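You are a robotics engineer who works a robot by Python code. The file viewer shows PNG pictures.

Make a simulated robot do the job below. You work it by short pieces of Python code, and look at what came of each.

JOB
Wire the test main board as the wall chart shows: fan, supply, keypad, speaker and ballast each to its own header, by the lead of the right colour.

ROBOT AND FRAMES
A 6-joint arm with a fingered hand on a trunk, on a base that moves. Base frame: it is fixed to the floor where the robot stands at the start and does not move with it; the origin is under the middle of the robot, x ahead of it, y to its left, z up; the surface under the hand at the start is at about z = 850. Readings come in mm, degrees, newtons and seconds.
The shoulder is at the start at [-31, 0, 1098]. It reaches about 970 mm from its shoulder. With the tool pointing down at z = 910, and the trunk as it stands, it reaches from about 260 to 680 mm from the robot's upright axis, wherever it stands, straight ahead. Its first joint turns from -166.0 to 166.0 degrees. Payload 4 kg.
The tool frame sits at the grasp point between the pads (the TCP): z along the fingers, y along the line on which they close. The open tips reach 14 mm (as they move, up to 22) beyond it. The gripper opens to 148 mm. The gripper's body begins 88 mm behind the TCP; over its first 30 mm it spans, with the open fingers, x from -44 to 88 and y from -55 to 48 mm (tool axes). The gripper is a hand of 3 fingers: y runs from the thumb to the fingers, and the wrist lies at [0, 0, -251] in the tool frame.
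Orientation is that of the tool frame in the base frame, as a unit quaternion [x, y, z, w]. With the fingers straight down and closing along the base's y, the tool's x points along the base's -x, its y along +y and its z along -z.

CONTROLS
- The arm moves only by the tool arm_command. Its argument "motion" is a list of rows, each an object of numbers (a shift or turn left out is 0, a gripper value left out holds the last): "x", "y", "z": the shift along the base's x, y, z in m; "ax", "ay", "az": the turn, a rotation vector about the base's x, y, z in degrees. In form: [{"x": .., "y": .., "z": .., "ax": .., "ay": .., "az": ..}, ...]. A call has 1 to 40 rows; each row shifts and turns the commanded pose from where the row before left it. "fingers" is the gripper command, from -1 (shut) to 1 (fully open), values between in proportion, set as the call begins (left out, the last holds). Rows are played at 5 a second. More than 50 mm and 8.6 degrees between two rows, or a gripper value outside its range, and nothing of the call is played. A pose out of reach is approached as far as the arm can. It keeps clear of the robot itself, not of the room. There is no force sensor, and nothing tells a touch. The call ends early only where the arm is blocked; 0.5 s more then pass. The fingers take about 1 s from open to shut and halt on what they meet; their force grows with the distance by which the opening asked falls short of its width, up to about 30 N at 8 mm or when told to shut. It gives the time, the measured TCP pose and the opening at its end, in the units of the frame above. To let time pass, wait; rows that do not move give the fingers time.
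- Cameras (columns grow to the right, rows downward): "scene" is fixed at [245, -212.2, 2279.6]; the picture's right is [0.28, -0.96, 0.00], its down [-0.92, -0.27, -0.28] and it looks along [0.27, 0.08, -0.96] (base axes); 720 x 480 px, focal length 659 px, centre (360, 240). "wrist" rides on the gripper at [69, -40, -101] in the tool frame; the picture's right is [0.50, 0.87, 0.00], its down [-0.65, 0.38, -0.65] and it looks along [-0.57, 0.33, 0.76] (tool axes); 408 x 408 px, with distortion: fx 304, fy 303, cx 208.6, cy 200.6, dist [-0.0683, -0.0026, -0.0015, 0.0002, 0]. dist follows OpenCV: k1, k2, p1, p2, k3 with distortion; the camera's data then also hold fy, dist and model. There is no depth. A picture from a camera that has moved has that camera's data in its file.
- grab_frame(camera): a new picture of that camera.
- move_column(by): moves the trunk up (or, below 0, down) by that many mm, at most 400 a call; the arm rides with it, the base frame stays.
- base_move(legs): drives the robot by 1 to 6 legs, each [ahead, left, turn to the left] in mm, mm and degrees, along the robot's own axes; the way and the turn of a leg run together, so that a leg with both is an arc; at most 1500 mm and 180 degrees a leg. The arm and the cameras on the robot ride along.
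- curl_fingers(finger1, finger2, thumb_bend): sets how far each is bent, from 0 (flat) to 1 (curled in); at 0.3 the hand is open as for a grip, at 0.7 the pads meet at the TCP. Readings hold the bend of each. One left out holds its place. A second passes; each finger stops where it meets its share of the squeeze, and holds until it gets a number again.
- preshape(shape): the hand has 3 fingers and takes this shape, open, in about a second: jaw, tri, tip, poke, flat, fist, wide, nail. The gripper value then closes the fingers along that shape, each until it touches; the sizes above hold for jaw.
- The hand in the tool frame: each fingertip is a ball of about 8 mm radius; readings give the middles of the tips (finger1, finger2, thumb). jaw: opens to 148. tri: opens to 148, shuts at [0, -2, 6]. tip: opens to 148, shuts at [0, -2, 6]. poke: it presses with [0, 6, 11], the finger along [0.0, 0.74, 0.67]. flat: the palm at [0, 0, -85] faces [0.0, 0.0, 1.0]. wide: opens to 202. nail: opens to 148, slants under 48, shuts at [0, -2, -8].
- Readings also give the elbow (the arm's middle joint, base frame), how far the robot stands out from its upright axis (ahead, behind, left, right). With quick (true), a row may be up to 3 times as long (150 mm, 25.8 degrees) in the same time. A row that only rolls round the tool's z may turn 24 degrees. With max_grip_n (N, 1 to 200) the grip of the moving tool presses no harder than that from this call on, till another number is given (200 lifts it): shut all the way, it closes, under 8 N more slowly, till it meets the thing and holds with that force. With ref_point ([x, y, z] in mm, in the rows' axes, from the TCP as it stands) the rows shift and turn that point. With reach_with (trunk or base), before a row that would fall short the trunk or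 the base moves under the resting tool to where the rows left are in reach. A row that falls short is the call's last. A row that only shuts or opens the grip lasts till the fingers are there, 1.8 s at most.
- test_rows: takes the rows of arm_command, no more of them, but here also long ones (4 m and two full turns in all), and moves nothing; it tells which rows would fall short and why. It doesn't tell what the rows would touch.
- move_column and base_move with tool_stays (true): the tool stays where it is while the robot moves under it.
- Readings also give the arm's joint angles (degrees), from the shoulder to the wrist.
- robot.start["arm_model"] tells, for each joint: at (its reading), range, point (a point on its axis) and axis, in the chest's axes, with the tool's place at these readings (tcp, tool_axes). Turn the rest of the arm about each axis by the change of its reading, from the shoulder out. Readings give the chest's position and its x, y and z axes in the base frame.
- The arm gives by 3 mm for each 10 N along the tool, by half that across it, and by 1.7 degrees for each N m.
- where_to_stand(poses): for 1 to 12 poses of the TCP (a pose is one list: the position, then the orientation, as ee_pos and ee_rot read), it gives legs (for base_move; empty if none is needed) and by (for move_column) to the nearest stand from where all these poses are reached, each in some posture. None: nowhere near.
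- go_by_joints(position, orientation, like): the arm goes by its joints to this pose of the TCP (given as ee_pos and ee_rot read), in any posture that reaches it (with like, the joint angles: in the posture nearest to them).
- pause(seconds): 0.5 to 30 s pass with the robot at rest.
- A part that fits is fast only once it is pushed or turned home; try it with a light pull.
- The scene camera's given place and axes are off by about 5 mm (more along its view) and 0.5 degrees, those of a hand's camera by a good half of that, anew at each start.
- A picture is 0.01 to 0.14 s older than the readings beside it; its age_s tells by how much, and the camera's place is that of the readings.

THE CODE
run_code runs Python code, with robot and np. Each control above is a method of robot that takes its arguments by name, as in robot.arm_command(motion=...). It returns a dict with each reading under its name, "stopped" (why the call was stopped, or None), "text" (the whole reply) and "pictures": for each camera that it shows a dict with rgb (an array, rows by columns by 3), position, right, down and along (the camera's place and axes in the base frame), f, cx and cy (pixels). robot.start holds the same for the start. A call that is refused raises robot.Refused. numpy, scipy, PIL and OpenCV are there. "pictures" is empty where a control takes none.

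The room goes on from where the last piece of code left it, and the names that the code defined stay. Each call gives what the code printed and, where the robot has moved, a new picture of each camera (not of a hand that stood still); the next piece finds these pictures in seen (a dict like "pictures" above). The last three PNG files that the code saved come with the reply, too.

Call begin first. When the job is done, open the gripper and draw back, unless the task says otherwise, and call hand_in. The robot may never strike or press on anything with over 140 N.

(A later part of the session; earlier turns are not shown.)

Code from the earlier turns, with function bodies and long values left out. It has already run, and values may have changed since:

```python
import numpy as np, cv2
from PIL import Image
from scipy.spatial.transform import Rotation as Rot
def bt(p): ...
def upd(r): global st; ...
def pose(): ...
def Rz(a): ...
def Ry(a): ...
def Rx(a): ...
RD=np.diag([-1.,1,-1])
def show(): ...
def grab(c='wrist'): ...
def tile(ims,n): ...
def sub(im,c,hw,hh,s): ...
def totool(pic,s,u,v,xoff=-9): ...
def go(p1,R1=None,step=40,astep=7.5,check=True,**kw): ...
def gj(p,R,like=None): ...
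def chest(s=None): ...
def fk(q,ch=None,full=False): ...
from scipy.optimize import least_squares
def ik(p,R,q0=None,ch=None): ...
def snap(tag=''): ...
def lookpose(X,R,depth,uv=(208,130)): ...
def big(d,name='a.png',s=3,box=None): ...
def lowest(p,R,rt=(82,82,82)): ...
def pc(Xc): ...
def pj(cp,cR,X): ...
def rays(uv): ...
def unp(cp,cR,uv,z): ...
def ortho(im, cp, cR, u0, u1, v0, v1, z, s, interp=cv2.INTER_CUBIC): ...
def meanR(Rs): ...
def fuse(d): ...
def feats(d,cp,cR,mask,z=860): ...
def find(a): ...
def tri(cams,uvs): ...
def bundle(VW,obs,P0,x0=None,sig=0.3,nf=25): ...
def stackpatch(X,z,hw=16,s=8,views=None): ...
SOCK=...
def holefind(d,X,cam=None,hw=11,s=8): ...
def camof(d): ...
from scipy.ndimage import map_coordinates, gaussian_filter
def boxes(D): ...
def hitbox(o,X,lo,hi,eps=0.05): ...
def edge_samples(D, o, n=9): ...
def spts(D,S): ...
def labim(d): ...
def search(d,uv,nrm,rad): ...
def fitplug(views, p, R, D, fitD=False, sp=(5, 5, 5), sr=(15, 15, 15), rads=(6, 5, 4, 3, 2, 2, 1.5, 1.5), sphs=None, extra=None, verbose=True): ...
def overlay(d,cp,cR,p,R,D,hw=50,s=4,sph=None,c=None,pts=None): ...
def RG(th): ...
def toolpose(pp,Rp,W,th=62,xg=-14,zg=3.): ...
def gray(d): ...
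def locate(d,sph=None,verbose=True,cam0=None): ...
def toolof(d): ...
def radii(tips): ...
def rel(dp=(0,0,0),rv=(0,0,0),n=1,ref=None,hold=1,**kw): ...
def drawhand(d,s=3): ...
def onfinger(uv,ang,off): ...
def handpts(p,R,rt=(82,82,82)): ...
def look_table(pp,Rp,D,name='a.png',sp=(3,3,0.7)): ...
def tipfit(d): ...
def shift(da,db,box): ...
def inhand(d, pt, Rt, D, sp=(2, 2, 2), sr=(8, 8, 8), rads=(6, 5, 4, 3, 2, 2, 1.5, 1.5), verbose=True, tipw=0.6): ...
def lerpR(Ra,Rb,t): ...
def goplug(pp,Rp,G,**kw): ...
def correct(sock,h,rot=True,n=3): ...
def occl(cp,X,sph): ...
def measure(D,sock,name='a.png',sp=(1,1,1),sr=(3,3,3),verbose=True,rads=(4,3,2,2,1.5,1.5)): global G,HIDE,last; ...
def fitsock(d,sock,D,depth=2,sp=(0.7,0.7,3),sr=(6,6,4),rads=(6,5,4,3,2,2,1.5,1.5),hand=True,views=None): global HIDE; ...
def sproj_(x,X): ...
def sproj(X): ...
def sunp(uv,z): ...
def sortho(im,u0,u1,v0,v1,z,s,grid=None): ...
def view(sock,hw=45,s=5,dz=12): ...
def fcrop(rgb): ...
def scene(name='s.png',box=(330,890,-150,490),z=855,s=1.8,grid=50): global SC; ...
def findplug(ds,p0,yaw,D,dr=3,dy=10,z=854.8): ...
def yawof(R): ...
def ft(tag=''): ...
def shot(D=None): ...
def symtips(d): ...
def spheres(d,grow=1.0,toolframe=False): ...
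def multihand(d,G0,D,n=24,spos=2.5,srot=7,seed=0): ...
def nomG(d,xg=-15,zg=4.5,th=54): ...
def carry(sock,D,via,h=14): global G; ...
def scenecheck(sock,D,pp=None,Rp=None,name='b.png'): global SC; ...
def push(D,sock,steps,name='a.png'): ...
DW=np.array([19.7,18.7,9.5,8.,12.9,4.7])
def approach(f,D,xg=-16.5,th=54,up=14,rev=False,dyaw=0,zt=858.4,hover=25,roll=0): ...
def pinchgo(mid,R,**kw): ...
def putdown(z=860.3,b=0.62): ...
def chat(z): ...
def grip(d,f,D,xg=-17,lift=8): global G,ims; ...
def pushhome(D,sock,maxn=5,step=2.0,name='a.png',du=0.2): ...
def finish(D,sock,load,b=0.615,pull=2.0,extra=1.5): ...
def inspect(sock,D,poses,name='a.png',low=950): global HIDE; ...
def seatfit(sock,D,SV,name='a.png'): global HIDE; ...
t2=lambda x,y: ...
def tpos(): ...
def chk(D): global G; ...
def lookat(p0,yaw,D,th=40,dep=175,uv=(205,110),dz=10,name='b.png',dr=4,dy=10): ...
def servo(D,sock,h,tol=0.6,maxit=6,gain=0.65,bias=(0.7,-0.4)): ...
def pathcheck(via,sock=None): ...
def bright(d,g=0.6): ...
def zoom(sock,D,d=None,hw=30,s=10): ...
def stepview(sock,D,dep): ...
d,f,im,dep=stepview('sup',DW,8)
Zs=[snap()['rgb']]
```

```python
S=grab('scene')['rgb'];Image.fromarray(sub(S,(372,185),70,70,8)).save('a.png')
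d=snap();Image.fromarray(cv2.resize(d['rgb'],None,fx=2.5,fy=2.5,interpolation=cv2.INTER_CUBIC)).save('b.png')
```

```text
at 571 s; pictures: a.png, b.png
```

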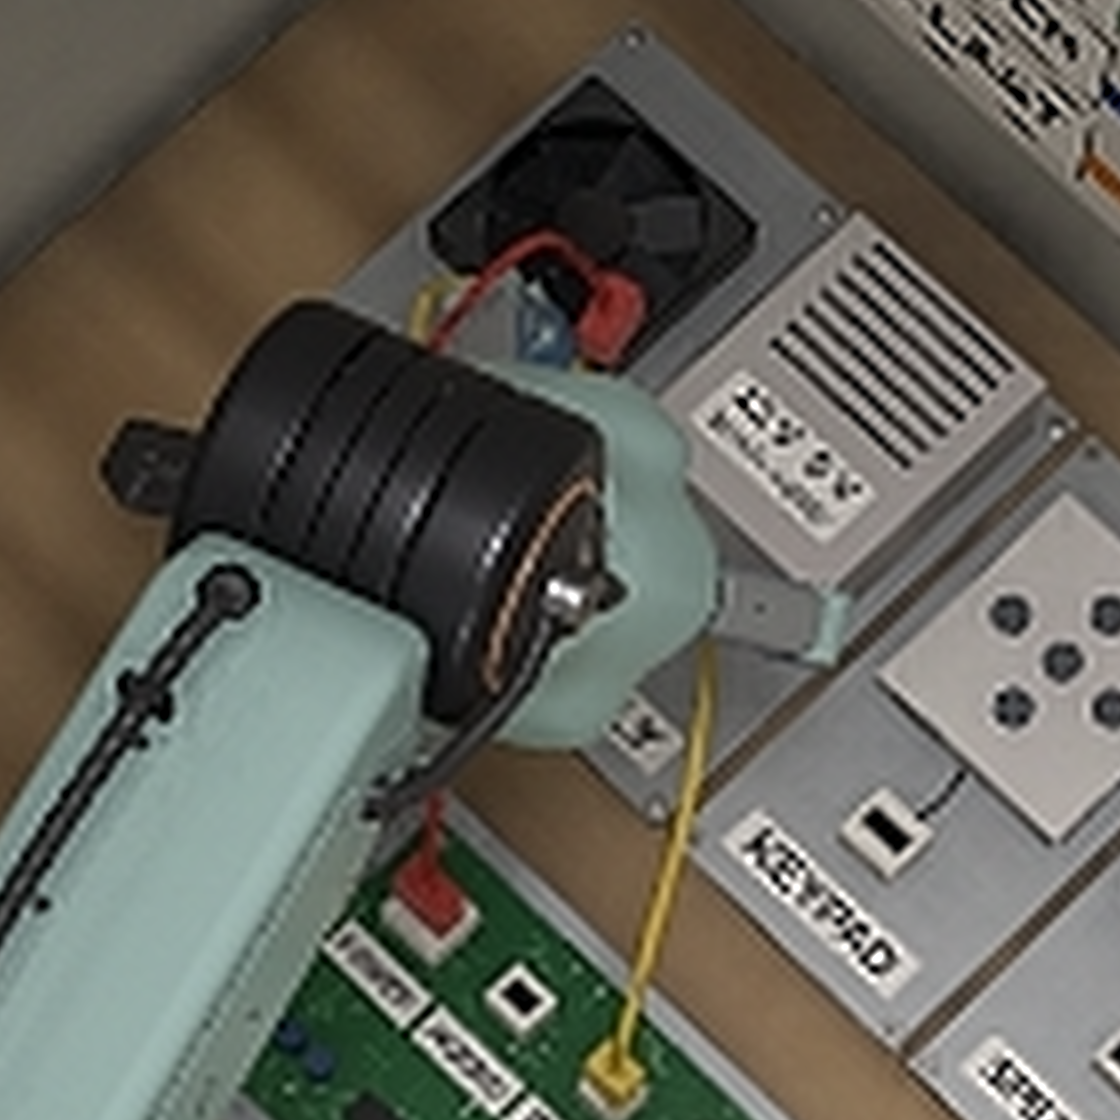

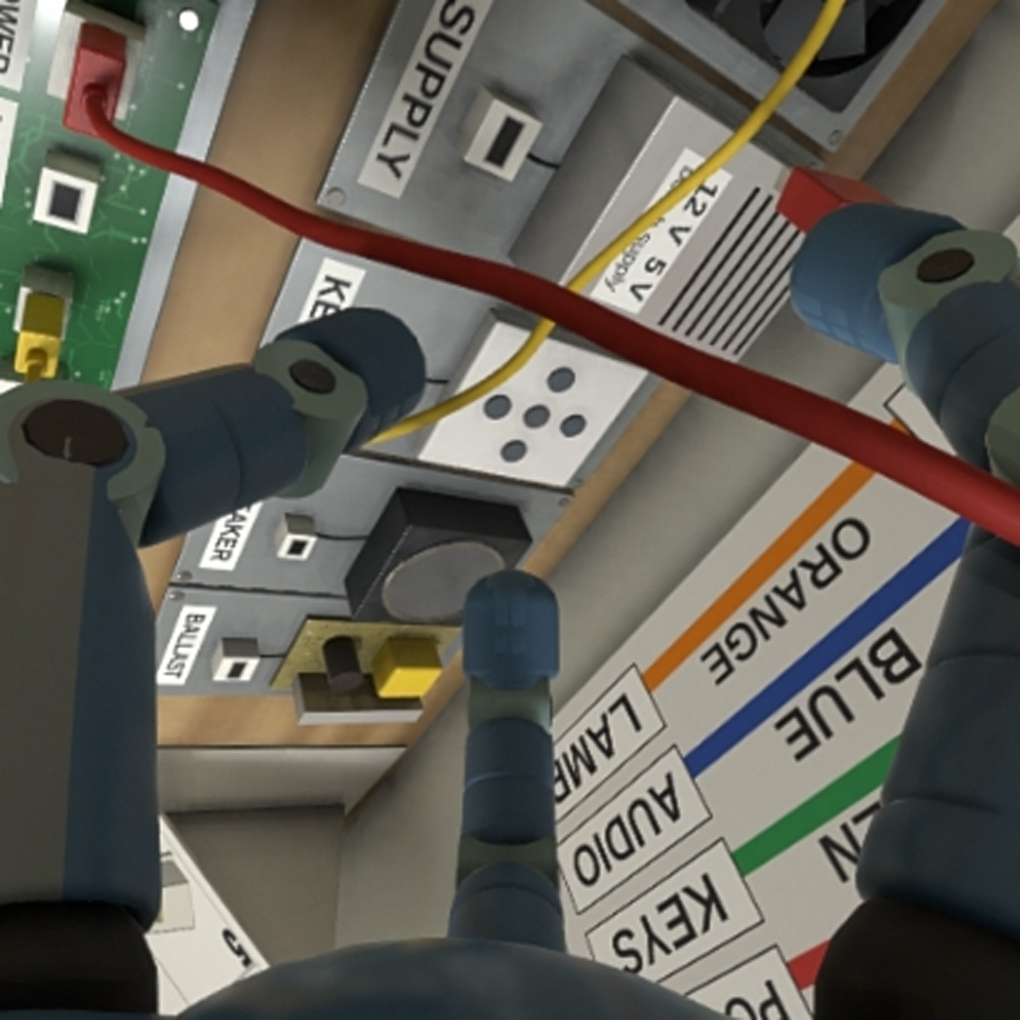

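```python
DP=np.array([63,36,-46.]);p0,RD0=pose()
def drape(W,rot,**kw):
    R=Rz(rot)@RD0;return go(np.array(W,float)-R@DP,R,step=10,astep=3,**kw)
WP=[([680,300,1087],0),([640,272,1100],-20),([600,230,1102],-70),([560,180,1085],-110),([520,125,1030],-110),([495,90,970],-110)]
q=None
for W,rot in WP:
    R=Rz(rot)@RD0;q,e=ik(np.array(W,float)-R@DP,R,q);print(W,q.round(0),round(e,1))
Zs=[]
for W,rot in WP[:2]:
    drape(W,rot);Zs.append(snap()['rgb'])
Image.fromarray(tile(Zs,2)).save('a.png')
S=grab('scene')['rgb'];Image.fromarray(sub(S,(355,205),80,80,6)).save('b.png')
```

```text
[680, 300, 1087] [-17.  15.   0.  68.  -7.  64.  18.] 0.0
[640, 272, 1100] [-21.   6.   0.  80. -17.  65.  45.] 0.0
[600, 230, 1102] [-31.   7.   0.  78. -28.  84. 103.] 0.0
[560, 180, 1085] [-29.  12.   0.  74. -22.  96. 139.] 0.0
[520, 125, 1030] [-24.   4.   0.  95. -23.  83. 139.] 0.0
[495, 90, 970] [-20.   2.   0. 108. -24.  71. 140.] 0.0
at 574 s; pictures: scene, wrist, a.png, b.png
```

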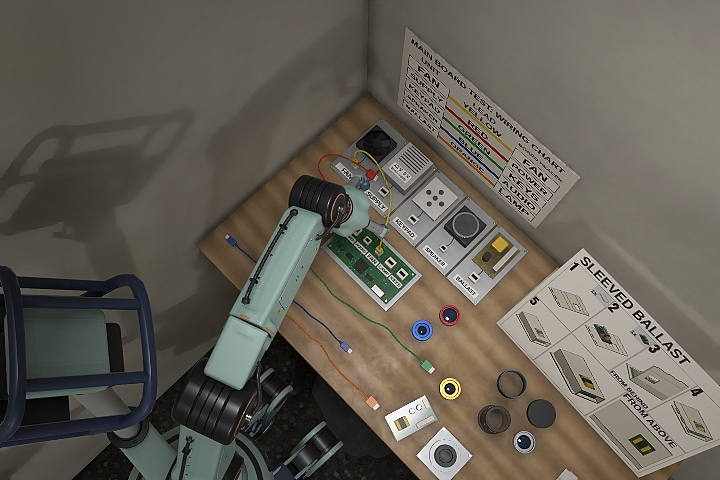

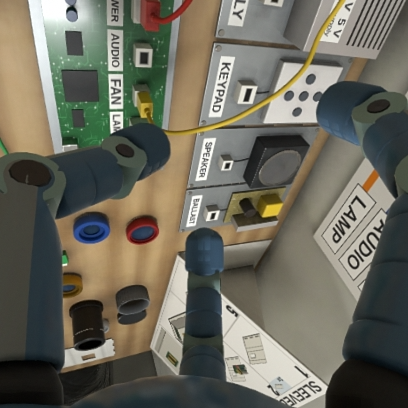

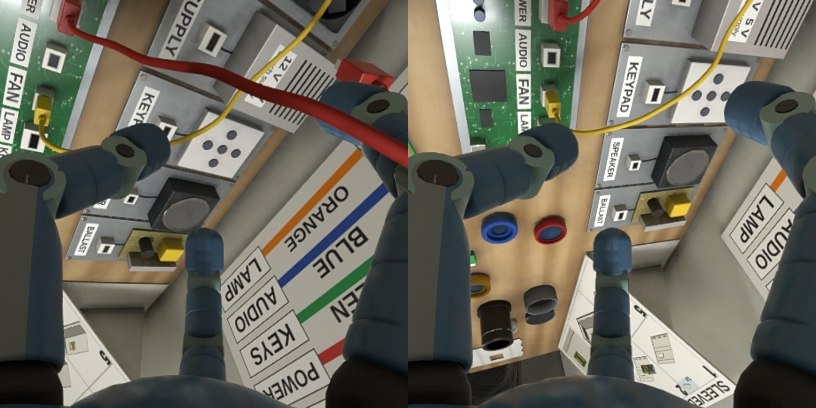

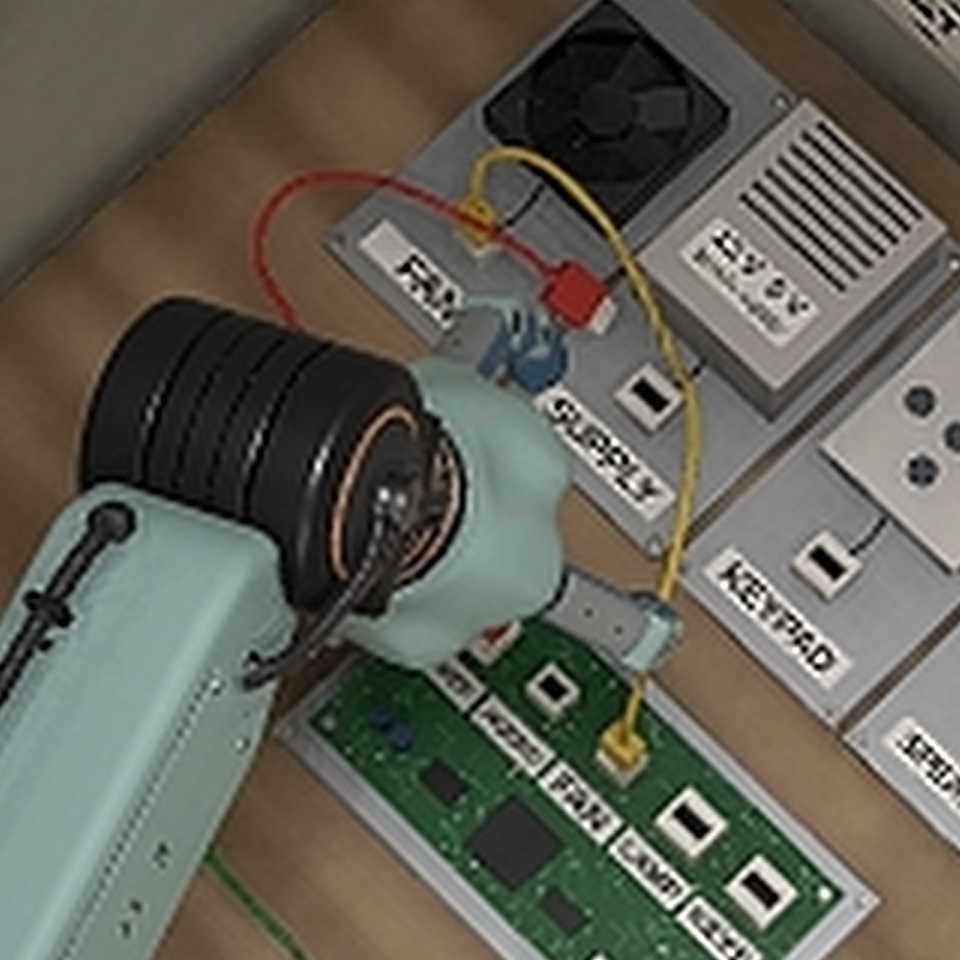

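```python
rel([-40,-20,30],n=3)
p,R=pose();go([500,150,1080],RD0)
scene('b.png',box=(520,890,130,490),s=3)
S=grab('scene')['rgb'];Image.fromarray(sub(S,(360,190),60,60,8)).save('a.png')
```

```text
at 576 s; pictures: scene, wrist, b.png, a.png
```

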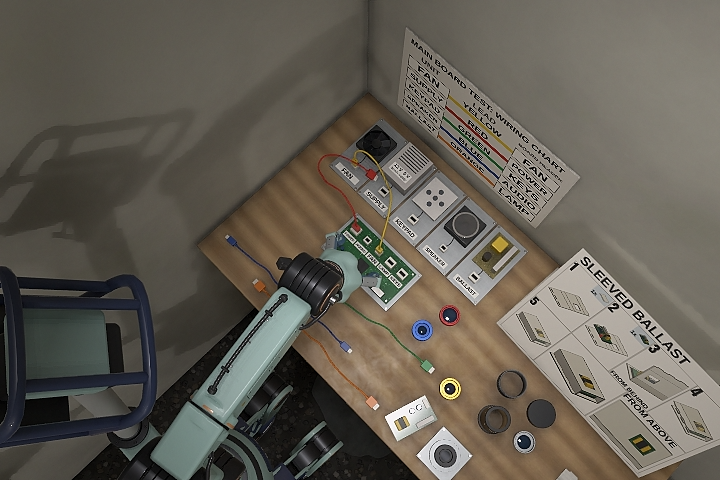

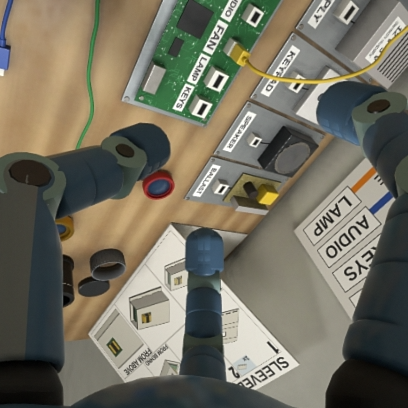

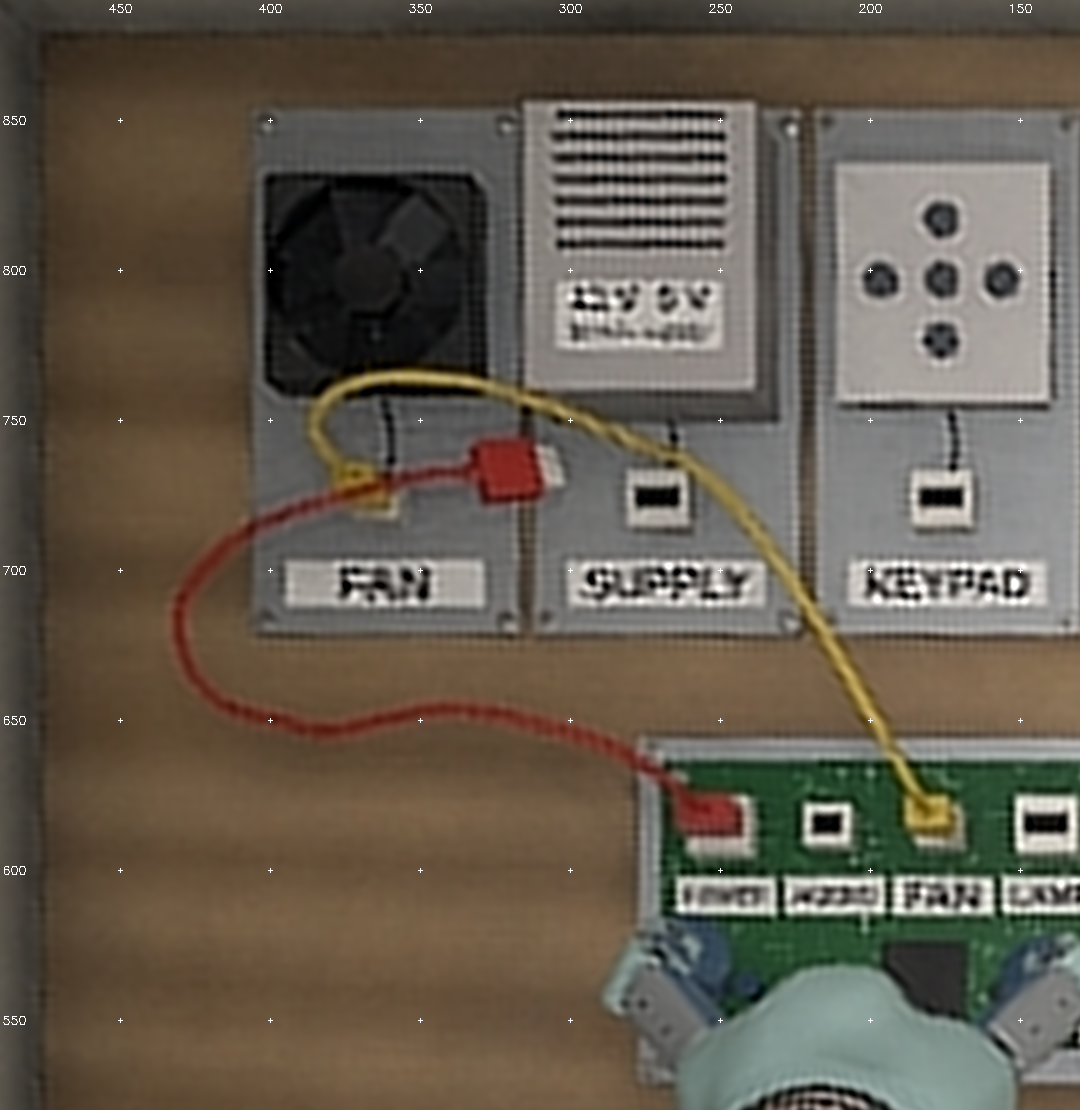

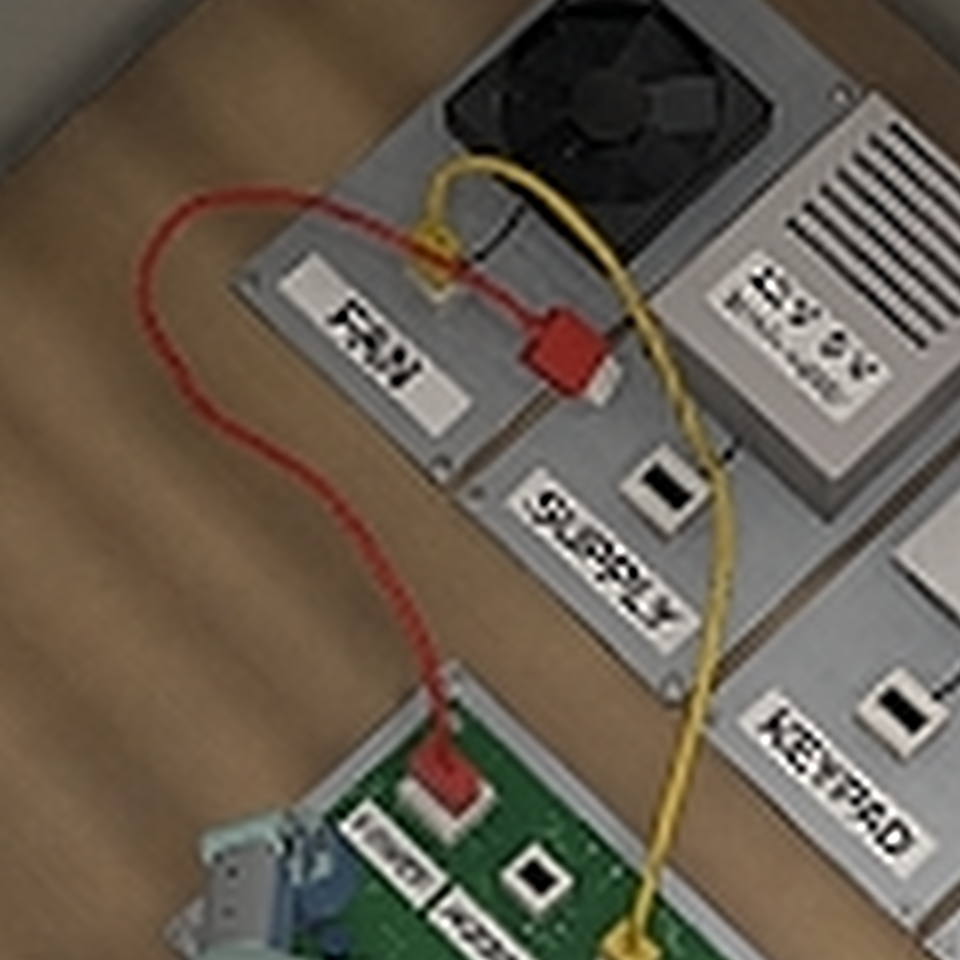

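```python
upd(robot.arm_command(motion=[{}]*3,fingers=-0.2))
def looks(X,poses,low=1000,uv=(208,110)):
    SV=[]
    for yaw,ty,dep in poses:
        R=Ry(ty)@Rz(yaw)@RD;p=lookpose(X,R,dep,uv);lo=lowest(p,R,(50,50,50))
        while lo[0]<low:
            dep+=10;p=lookpose(X,R,dep,uv);lo=lowest(p,R,(50,50,50))
        print(p.round(),np.round(lo),ik(p,R)[0].round(),dep)
        SV.append((p,R))
    return SV
print(RD)
PS=looks([722,312,875],[(-60,-25,215),(-20,-25,215),(-120,-15,215),(-90,-45,215)])
```

```text
[[-1.  0.  0.]
 [ 0.  1.  0.]
 [ 0.  0. -1.]]
[ 596.  341. 1035.] [1003.  415.  649.] [-35.  10.   0.  77. -23.  62.  10.] 315
[ 589.  304. 1031.] [1004.  369.  648.] [-31.   6.   0.  84. -22.  59. -33.] 315
[ 682.  350. 1030.] [1005.  450.  740.] [-28.  37.   0.  28. -13.  90.  56.] 275
[ 481.  398. 1049.] [1001.  487.  511.] [-58.  -3.   0. 105. -59.  57.  83.] 415
at 577 s; pictures: scene, wrist
```

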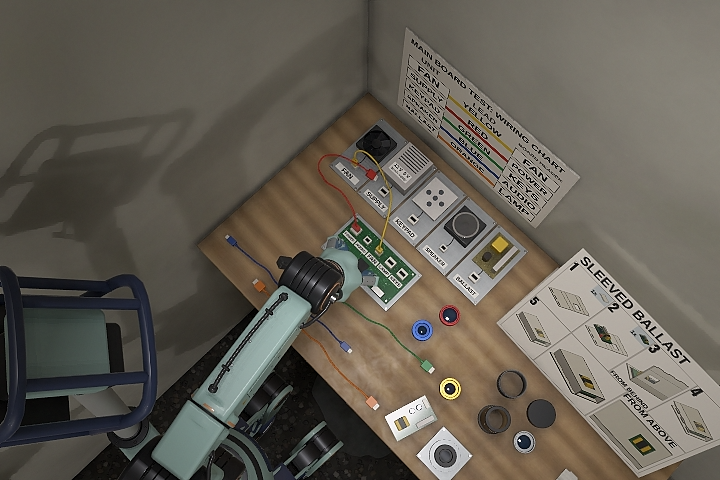

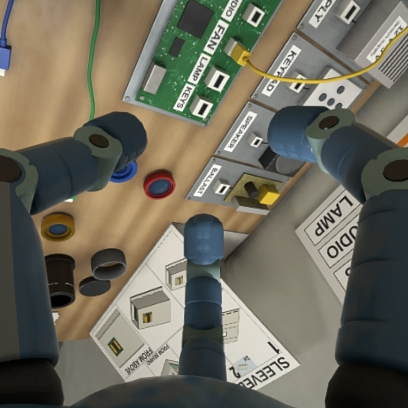

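```python
SV=[]
for p,R in [PS[1],PS[0],PS[2]]:
    go(p,R);d=snap();locate(d,spheres(d,2));SV.append(d)
Image.fromarray(tile([cv2.resize(q['rgb'][:230],None,fx=2.2,fy=2.2,interpolation=cv2.INTER_CUBIC) for q in SV],2)).save('a.png')
```

```text
locate: n 112 in 108 med 0.07 corr [-0.32, 0.74, 0.04, -0.02, 0.03, 0.07] sd [0.32, 0.34, 0.27]
locate: n 111 in 109 med 0.08 corr [-0.3, 0.55, 0.91, 0.03, -0.02, 0.01] sd [0.23, 0.31, 0.24]
locate: n 200 in 197 med 0.08 corr [0.2, 0.67, -0.39, 0.03, -0.09, 0.16] sd [0.23, 0.17, 0.27]
at 583 s; pictures: scene, wrist, a.png
```

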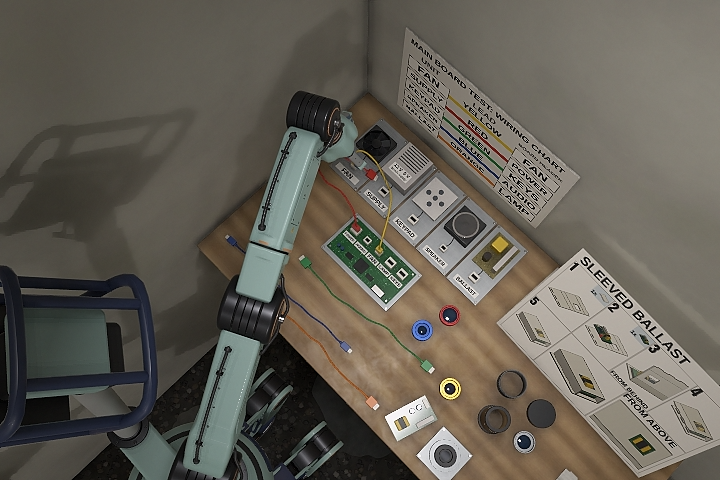

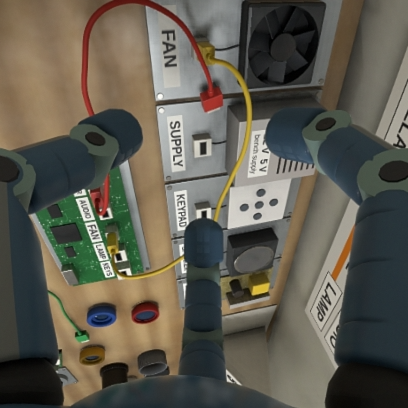

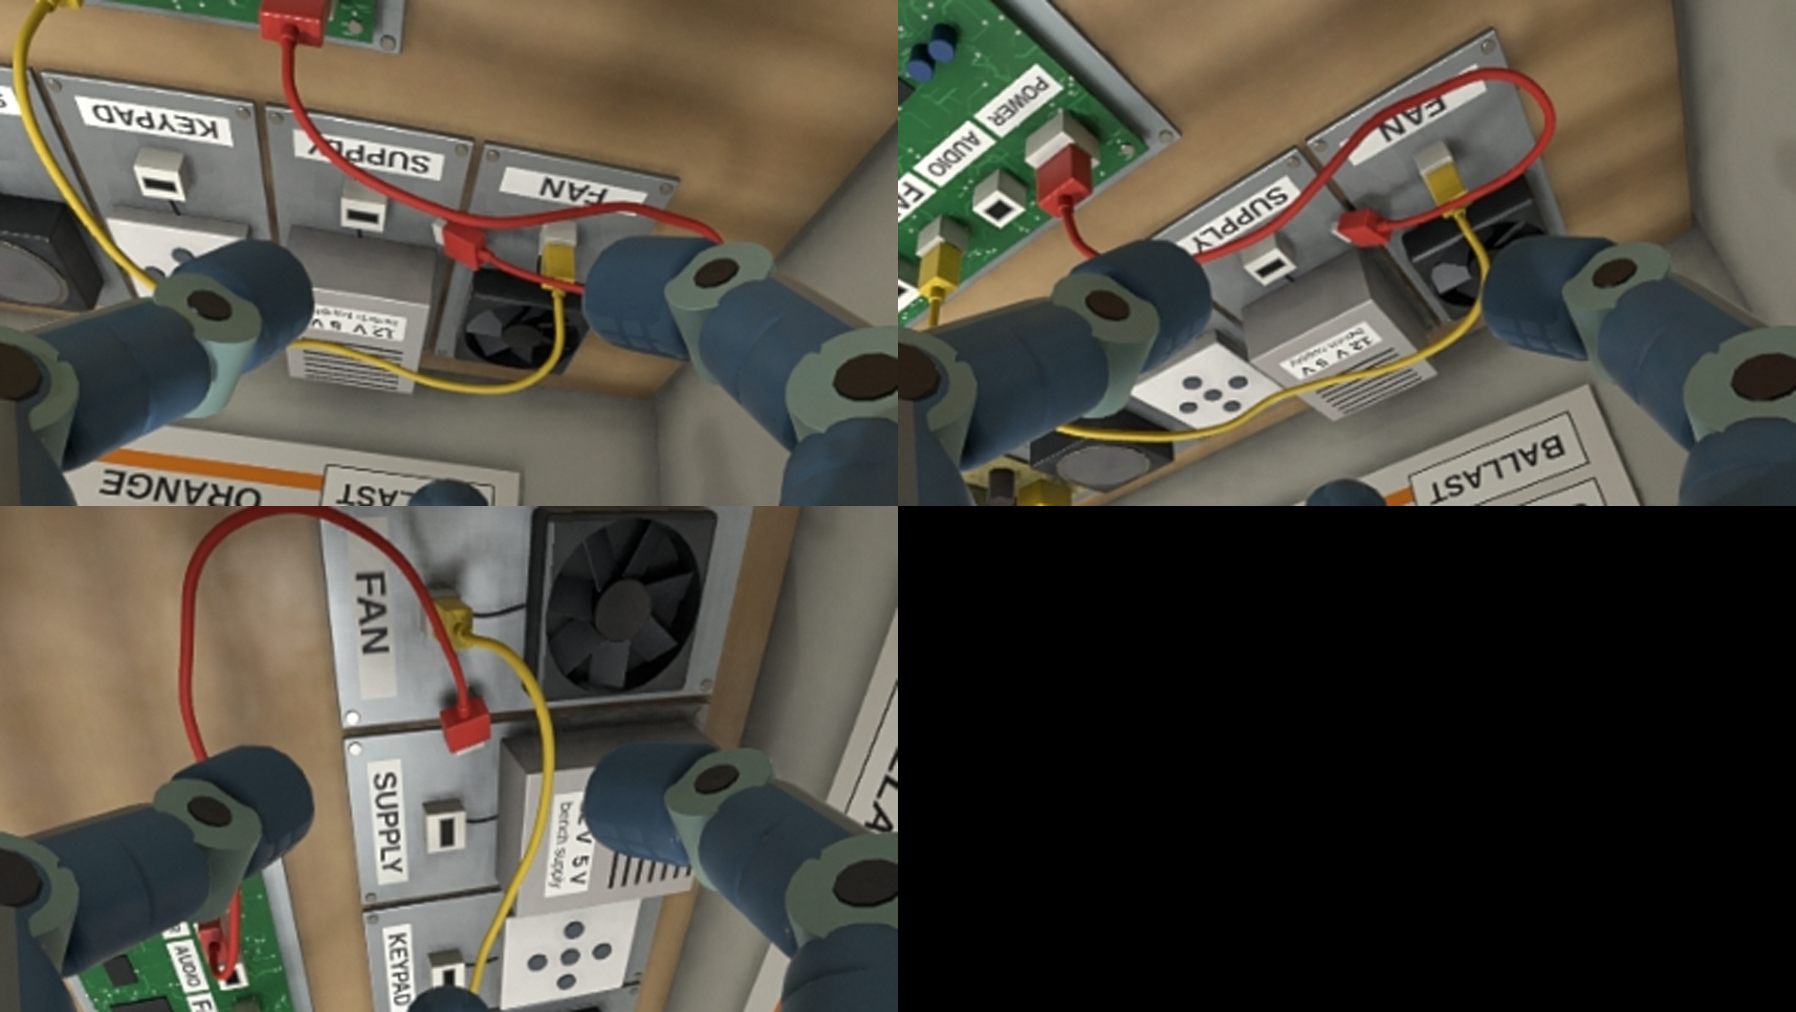

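```python
def triang(ds,uvs):
    A=np.zeros((3,3));b=np.zeros(3)
    for d,uv in zip(ds,uvs):
        cp,cR=camof(d);X=unp(cp,cR,np.array([uv],float),800.)[0];e=(X-cp)/np.linalg.norm(X-cp);M=np.eye(3)-np.outer(e,e);A+=M;b+=M@cp
    return np.linalg.solve(A,b)
C=triang(SV,[(210.9,111.8),(211.4,103.2),(211.4,99.5)]);print(C)
vs=[(q,*camof(q)) for q in SV];sph=[spheres(q,0.7) for q in SV];best=None
for pit in (15,30,45):
  for yw in (-100,-85):
    for rl in (-15,0,15):
        R=Rz(yw)@Ry(pit)@Rx(rl)
        try: f=fitplug(vs,C+R[:,0]*9,R,DW,sp=(4,4,4),sr=(15,15,15),sphs=sph,rads=(5,4,3,2,1.5,1.5),verbose=False)
        except Exception as e: continue
        if best is None or f[3]>best[3]: best=f
f=best;print(f[0],Rot.from_matrix(f[1]).as_euler('ZYX',degrees=True),f[3])
Image.fromarray(tile([overlay(*v,f[0],f[1],DW,25,10) for v in vs],3)).save('a.png')
def cmask(rgb,col):
    h=cv2.cvtColor(rgb,cv2.COLOR_RGB2HSV).astype(int);H,S_,V_=h[...,0],h[...,1],h[...,2]
    return {'r':((H<7)|(H>172))&(S_>130)&(V_>40),'y':(H>19)&(H<32)&(S_>140)&(V_>70),'g':(H>55)&(H<80)&(S_>110)&(V_>40),'b':(H>105)&(H<125)&(S_>150)&(V_>50),'o':(H>6)&(H<15)&(S_>165)&(V_>80)}[col]
def carve(ds,col,box,step=2.,need=2,useS=True):
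    g=np.stack(np.meshgrid(*[np.arange(box[2*i],box[2*i+1],step) for i in range(3)],indexing='ij'),-1).reshape(-1,3)
    if useS:
        S=grab('scene')['rgb'];m=cv2.dilate(cmask(S,col).astype(np.uint8),np.ones((3,3)))
    cnt=np.zeros(len(g),int)
    for d in ds:
        cp,cR=camof(d);m=cv2.dilate(cmask(d['rgb'],col).astype(np.uint8),np.ones((2,2)))>0
        uv=np.round(pj(cp,cR,g)).astype(int);fr=((g-cp)@cR[:,2])>20
        ins=fr&((uv>=0)&(uv<408)).all(1)&(np.abs(((g-cp)@cR)[:,:2]).max(1)<0.9*((g-cp)@cR)[:,2]);hit=np.zeros(len(g),bool);hit[ins]=m[uv[ins,1],uv[ins,0]]
        hm=np.zeros((408,408),np.uint8);Cs,rs=spheres(d,1.5)
        for c_,r_ in zip(Cs,rs):
            z=(c_-cp)@cR[:,2]
            if z>10: cv2.circle(hm,tuple(np.round(pj(cp,cR,c_[None])[0]).astype(int).tolist()),int(304*r_/z),1,-1)
        oc=np.zeros(len(g),bool);oc[ins]=hm[uv[ins,1],uv[ins,0]]>0
        keep=hit|~ins|oc;cnt=(cnt+hit)[keep];g=g[keep]
    return g[cnt>=need]
import matplotlib
```

```text
[707.  650.5 890.1]
[705.5 642.  887.7] [-100.   15.  -15.] 0.0
Traceback (most recent call last):
  File "code121", line 36, in <module>
    import matplotlib
ModuleNotFoundError: No module named 'matplotlib'
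at 583 s; pictures: a.png
```

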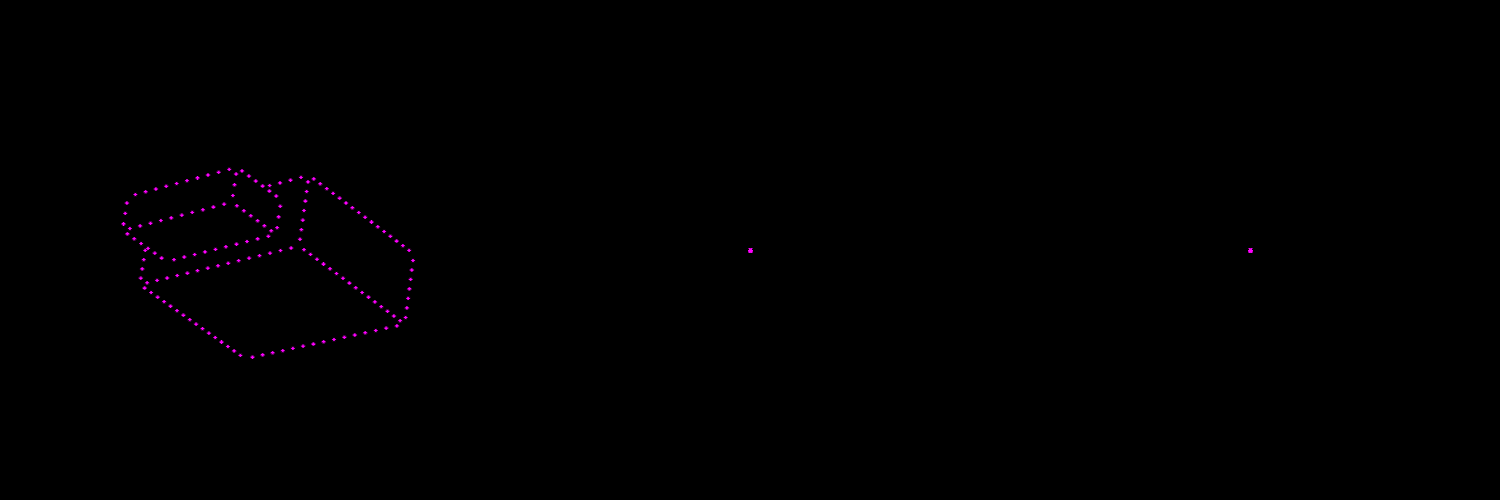

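```python
for q in SV: print(camof(q)[0],pj(*camof(q),np.array([728,318,865.])))
```

```text
[ 474.8  291.7 1089.3] [211.4 108.6]
[ 489.9  383.6 1100.9] [210.8 101.7]
[ 659.   430.9 1129.8] [208.8  99.2]
at 583 s; pictures: none, as the robot has not moved
```

```python
def triang(ds,uvs):
    A=np.zeros((3,3));b=np.zeros(3)
    for d,uv in zip(ds,uvs):
        cp,cR=camof(d);e=(rays([uv])@cR.T)[0];e/=np.linalg.norm(e);M=np.eye(3)-np.outer(e,e);A+=M;b+=M@cp
    return np.linalg.solve(A,b)
C=triang(SV,[(210.9,111.8),(211.4,103.2),(211.4,99.5)]);print(C)
best=None
for pit in (15,30,45):
  for yw in (-100,-85):
    for rl in (-15,0,15):
        R=Rz(yw)@Ry(pit)@Rx(rl)
        try: f=fitplug(vs,C+R[:,0]*9,R,DW,sp=(4,4,4),sr=(15,15,15),sphs=sph,rads=(5,4,3,2,1.5,1.5),verbose=False)
        except Exception as e: continue
        if best is None or f[3]>best[3]: best=f
f=best;FR=f;print(f[0],Rot.from_matrix(f[1]).as_euler('ZYX',degrees=True),f[3])
Image.fromarray(tile([overlay(*v,f[0],f[1],DW,25,10) for v in vs],3)).save('a.png')
def plot3(sets,box=(560,800,80,480,845,1080),s=2.2,name='b.png'):
    u0,u1,v0,v1,z0,z1=box
    def pan(w,h): return np.full((int(h*s),int(w*s),3),255,np.uint8)
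    A=pan(v1-v0,u1-u0);B=pan(v1-v0,z1-z0);C_=pan(u1-u0,z1-z0);E=pan(u1-u0,u1-u0)
    spec=[(A,lambda X:(v1-X[:,1],u1-X[:,0]),(v0,v1,lambda t:v1-t),(u0,u1,lambda t:u1-t)),(B,lambda X:(v1-X[:,1],z1-X[:,2]),(v0,v1,lambda t:v1-t),(z0,z1,lambda t:z1-t)),(C_,lambda X:(X[:,0]-u0,z1-X[:,2]),(u0,u1,lambda t:t-u0),(z0,z1,lambda t:z1-t))]
    for im,fn,xa,ya in spec:
        for t in range(int(np.ceil(xa[0]/50)*50),int(xa[1]),50): x=int(xa[2](t)*s);cv2.line(im,(x,0),(x,2000),(215,215,215));cv2.putText(im,str(t),(x+2,12),0,.4,(0,0,0))
        for t in range(int(np.ceil(ya[0]/50)*50),int(ya[1]),50): y=int(ya[2](t)*s);cv2.line(im,(0,y),(2000,y),(215,215,215));cv2.putText(im,str(t),(2,y-2),0,.4,(0,0,0))
        for X,col,*r in sets:
            X=np.atleast_2d(X);x,y=fn(X);rr=r[0] if r else None
            for i in range(len(X)): cv2.circle(im,(int(x[i]*s),int(y[i]*s)),2 if rr is None else int(rr[i]*s),col,-1 if rr is None else 1)
        cv2.rectangle(im,(0,0),(im.shape[1]-1,im.shape[0]-1),(0,0,0))
    Image.fromarray(np.vstack([np.hstack([A,E]),np.hstack([B,C_])])).save(name)
box=(590,780,150,450,852,1030)
CR=carve(SV,'r',box,useS=False,need=3);CY_=carve(SV,'y',box,useS=False,need=2)
plot3([(CY_,(220,190,0)),(CR,(220,0,0)),(np.array(list(SOCK.values())),(0,0,0))])
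```

```text
[730.  318.  866.6]
[732.6 310.2 860.3] [-73.6  33.    1.5] 123.45674980626285
at 583 s; pictures: a.png, b.png
```

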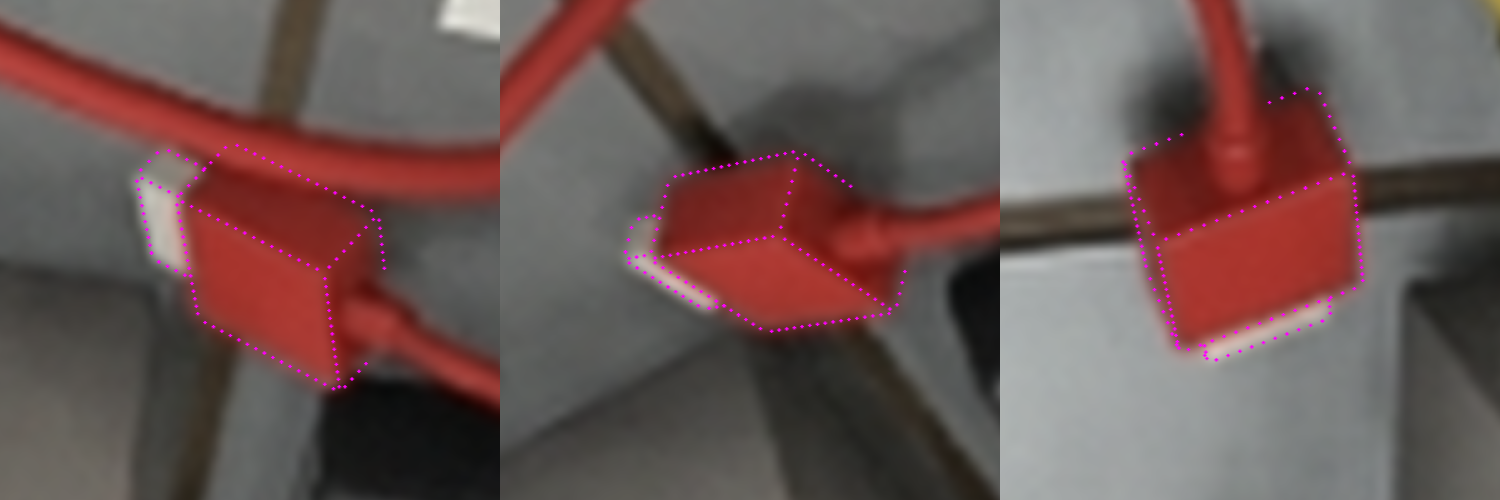

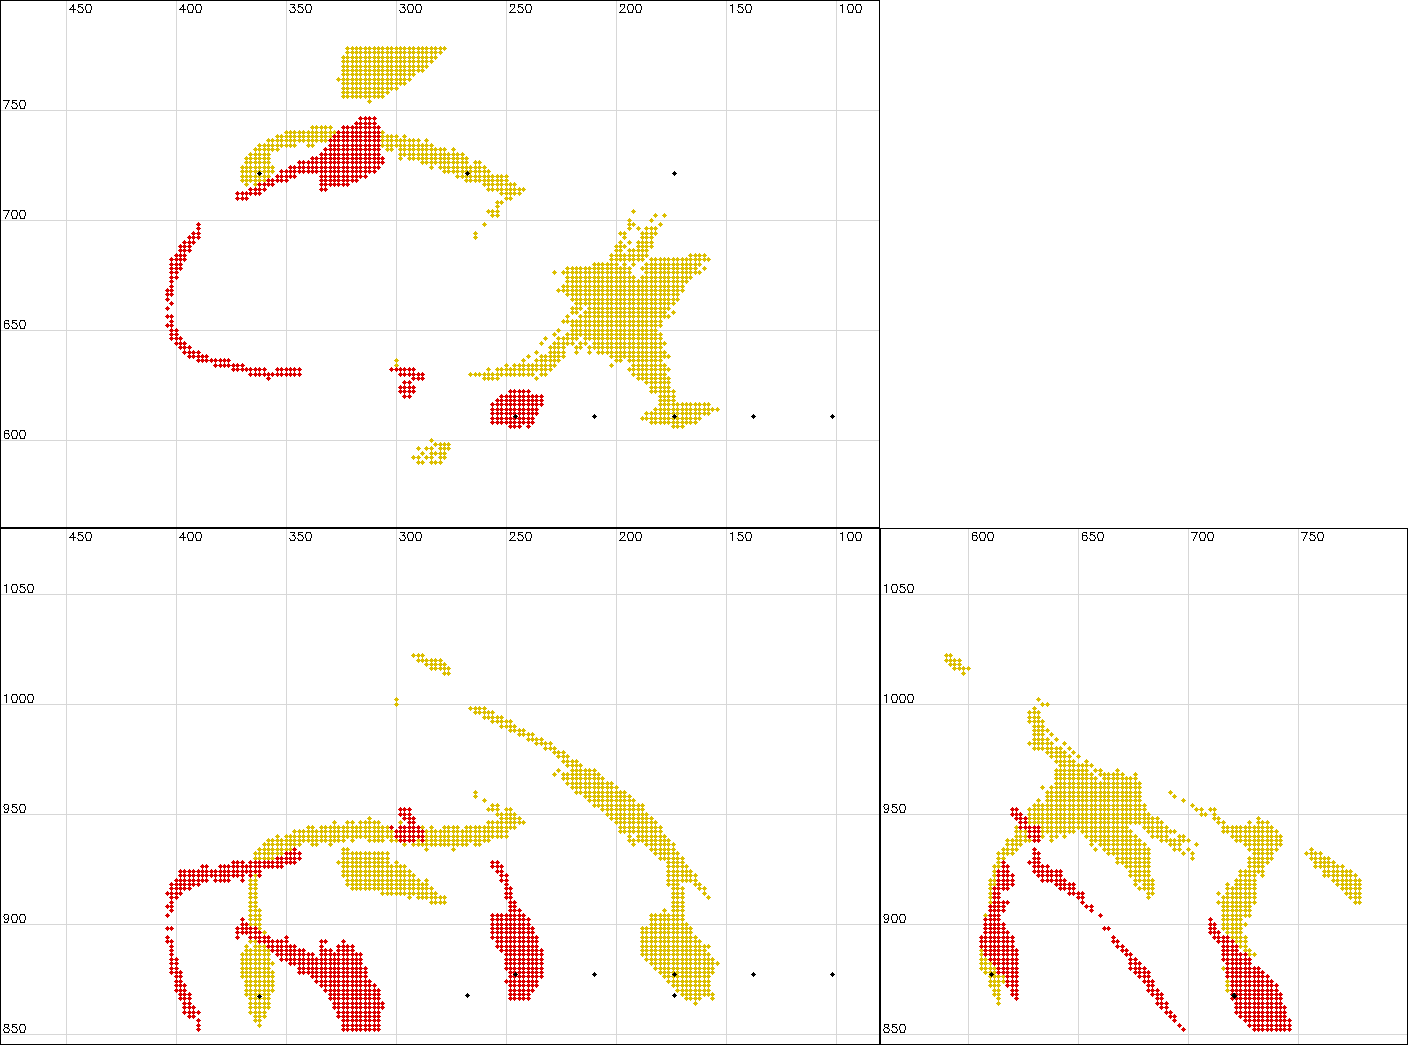

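```python
from scipy.ndimage import distance_transform_edt as edt
from scipy.interpolate import CubicSpline
def resamp(P,n):
    P=np.array(P,float);s=np.r_[0,np.cumsum(np.linalg.norm(np.diff(P,axis=0),axis=1))];c=CubicSpline(s,P,bc_type='natural');Q=c(np.linspace(0,s[-1],400))
    s=np.r_[0,np.cumsum(np.linalg.norm(np.diff(Q,axis=0),axis=1))];t=np.linspace(0,s[-1],n);return np.stack([np.interp(t,s,Q[:,k]) for k in range(3)],1),s[-1]
def sdf(m):
    m=cv2.resize(m.astype(np.uint8),None,fx=2,fy=2,interpolation=cv2.INTER_NEAREST)>0
    return gaussian_filter(edt(~m)/2,1.0)
def snake(ds,col,init,S=None,n=22,fixend=(True,True)):
    Ds=[sdf(cmask(d['rgb'],col)) for d in ds];sp=[spheres(d,2) for d in ds]
    if S is not None:
        h=cv2.cvtColor(S,cv2.COLOR_RGB2HSV).astype(int)
        mS=cmask(S,col) if col!='r' else ((h[...,0]<9)|(h[...,0]>170))&(h[...,1]>125)
        DS=sdf(mS)
    P,L=resamp(init,n);e0,e1=P[0].copy(),P[-1].copy()
    for c in (12,6,3,1.5):
        vis=[~occl(camof(d)[0],P,s_)&((lambda uv:((uv>2)&(uv<405)).all(1))(pj(*camof(d),P))) for d,s_ in zip(ds,sp)]
        def f(x):
            Q=x.reshape(-1,3);r=[]
            for d,D_,vi in zip(ds,Ds,vis):
                uv=pj(*camof(d),Q);e=map_coordinates(D_,[uv[:,1]*2+.5,uv[:,0]*2+.5],order=1,mode='nearest');r.append(vi*e/np.sqrt(1+(e/c)**2)/1.0)
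            if S is not None:
                uv=np.array([sproj(x_) for x_ in Q]).reshape(-1,2);e=map_coordinates(DS,[uv[:,1]*2+.5,uv[:,0]*2+.5],order=1,mode='nearest')*2;r.append(e/np.sqrt(1+(e/c)**2))
            l=np.linalg.norm(np.diff(Q,axis=0),axis=1)
            r+=[(Q[2:]-2*Q[1:-1]+Q[:-2]).ravel()*0.2,(l-l.mean())*0.5,(Q[0]-e0)*(1 if fixend[0] else .02),(Q[-1]-e1)*(1 if fixend[1] else .02)]
            return np.concatenate(r)
        P=least_squares(f,P.ravel(),diff_step=None,x_scale=5,max_nfev=25).x.reshape(-1,3)
    print(col,'len',resamp(P,10)[1].round());return P
S=seen['scene']['rgb']
S=SC
PRd=snake(SV,'r',[(611,245,903),(618,255,930),(628,295,945),(630,350,930),(640,395,920),(680,400,910),(713,365,897),(728,326,871)],S)
PYl=snake(SV,'y',[(611,174,903),(620,178,935),(665,205,955),(715,250,945),(735,300,940),(738,345,940),(725,363,915),(721,362,893)],S)
print(PRd.round().tolist());print(PYl.round().tolist())
ims=[]
for d in SV:
    im=cv2.resize(d['rgb'][:300],None,fx=1.5,fy=1.5)
    for P in (PRd,PYl):
        for q in pj(*camof(d),P)*1.5: cv2.circle(im,(int(q[0]),int(q[1])),2,(0,255,255),-1)
    ims.append(im)
Image.fromarray(tile(ims,3)).save('a.png')
print('fan top corner',triang(SV[1:],[((1403-897)/2.2,233/2.2),(548/2.2,(697-506)/2.2)]))
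```

```text
r len 325.0
y len 319.0
[[611.0, 245.0, 903.0], [614.0, 250.0, 917.0], [618.0, 259.0, 929.0], [623.0, 270.0, 938.0], [627.0, 284.0, 942.0], [630.0, 298.0, 943.0], [632.0, 313.0, 942.0], [631.0, 328.0, 938.0], [630.0, 343.0, 933.0], [630.0, 358.0, 929.0], [632.0, 373.0, 926.0], [637.0, 387.0, 924.0], [646.0, 399.0, 922.0], [659.0, 406.0, 920.0], [674.0, 406.0, 917.0], [687.0, 400.0, 913.0], [698.0, 390.0, 907.0], [707.0, 378.0, 901.0], [713.0, 365.0, 894.0], [719.0, 352.0, 887.0], [724.0, 339.0, 880.0], [728.0, 326.0, 871.0]]
[[611.0, 174.0, 903.0], [612.0, 174.0, 918.0], [617.0, 177.0, 933.0], [626.0, 182.0, 943.0], [636.0, 188.0, 951.0], [649.0, 195.0, 955.0], [662.0, 202.0, 956.0], [675.0, 210.0, 957.0], [687.0, 220.0, 956.0], [698.0, 230.0, 954.0], [708.0, 242.0, 950.0], [715.0, 255.0, 945.0], [722.0, 269.0, 942.0], [726.0, 283.0, 941.0], [731.0, 298.0, 943.0], [734.0, 313.0, 944.0], [736.0, 329.0, 943.0], [737.0, 344.0, 941.0], [734.0, 356.0, 933.0], [729.0, 363.0, 921.0], [724.0, 364.0, 907.0], [721.0, 362.0, 893.0]]
fan top corner [773.5 323.3 844.7]
at 583 s; pictures: a.png
```

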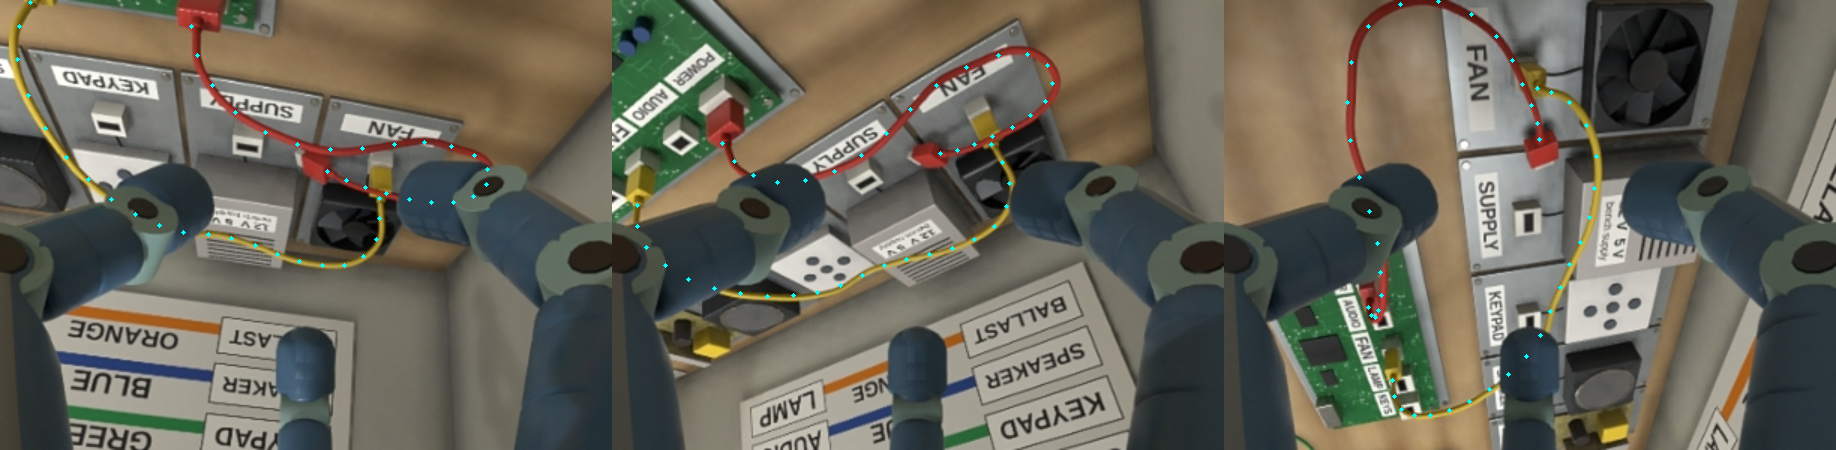

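```python
upd(robot.arm_command(motion=[{}]*3,fingers=-0.5))
XC=np.array([690,397.5,911.5]);R=Rz(-127)@RG(0)
R=Rx(4)@R
print(R.round(2));pt=XC-R@np.array([0,0,5.]);print(pt,ik(pt,R),lowest(pt,R,(28,28,28)))
go([675,370,1030],R);go(pt+[0,0,45],R,step=15)
d=snap();locate(d,spheres(d,2));SV.append(d)
im=cv2.resize(d['rgb'],None,fx=2.5,fy=2.5)
for P in (PRd,PYl):
    for q in pj(*camof(d),P)*2.5: cv2.circle(im,(int(q[0]),int(q[1])),3,(0,255,255),-1)
q=pj(*camof(d),XC)*2.5;cv2.circle(im,(int(q[0]),int(q[1])),6,(255,0,255),2)
Image.fromarray(im).save('a.png');show()
```

```text
[[-0.8  0.6  0. ]
 [ 0.6  0.8  0.1]
 [ 0.   0.1 -1. ]]
[690.  397.2 916.5] (array([-26.7,  54.7,   0. ,  12.1,  -2.1,  97.7, -27.3]), np.float64(19.071423568898865)) (np.float64(900.9425560340835), np.float64(454.904617680073), np.float64(755.0))
Traceback (most recent call last):
  File "code125", line 5, in <module>
    go([675,370,1030],R);go(pt+[0,0,45],R,step=15)
    ~~^^^^^^^^^^^^^^^^^^
  File "code10", line 9, in go
    if 'every row is in reach' not in t: raise RuntimeError(t)
                                         ^^^^^^^^^^^^^^^^^^^^^
RuntimeError: would fall short: row 4, 5, 6, 7, 8, 9, 10, 11, 12 (row 4: the arm is stretched; short by 1.0 mm and 3.0 degrees; the last pose is in reach with the trunk moved by 150.0 mm; with reach_with the robot looks for a place from which the rows are in reach)
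fingertips at the last pose, as now bent (base frame): [[773.0, 21.0, 1025.0], [792.0, -20.0, 1023.0], [747.0, -15.0, 1022.0]]
at 584 s; pictures: scene, wrist
```

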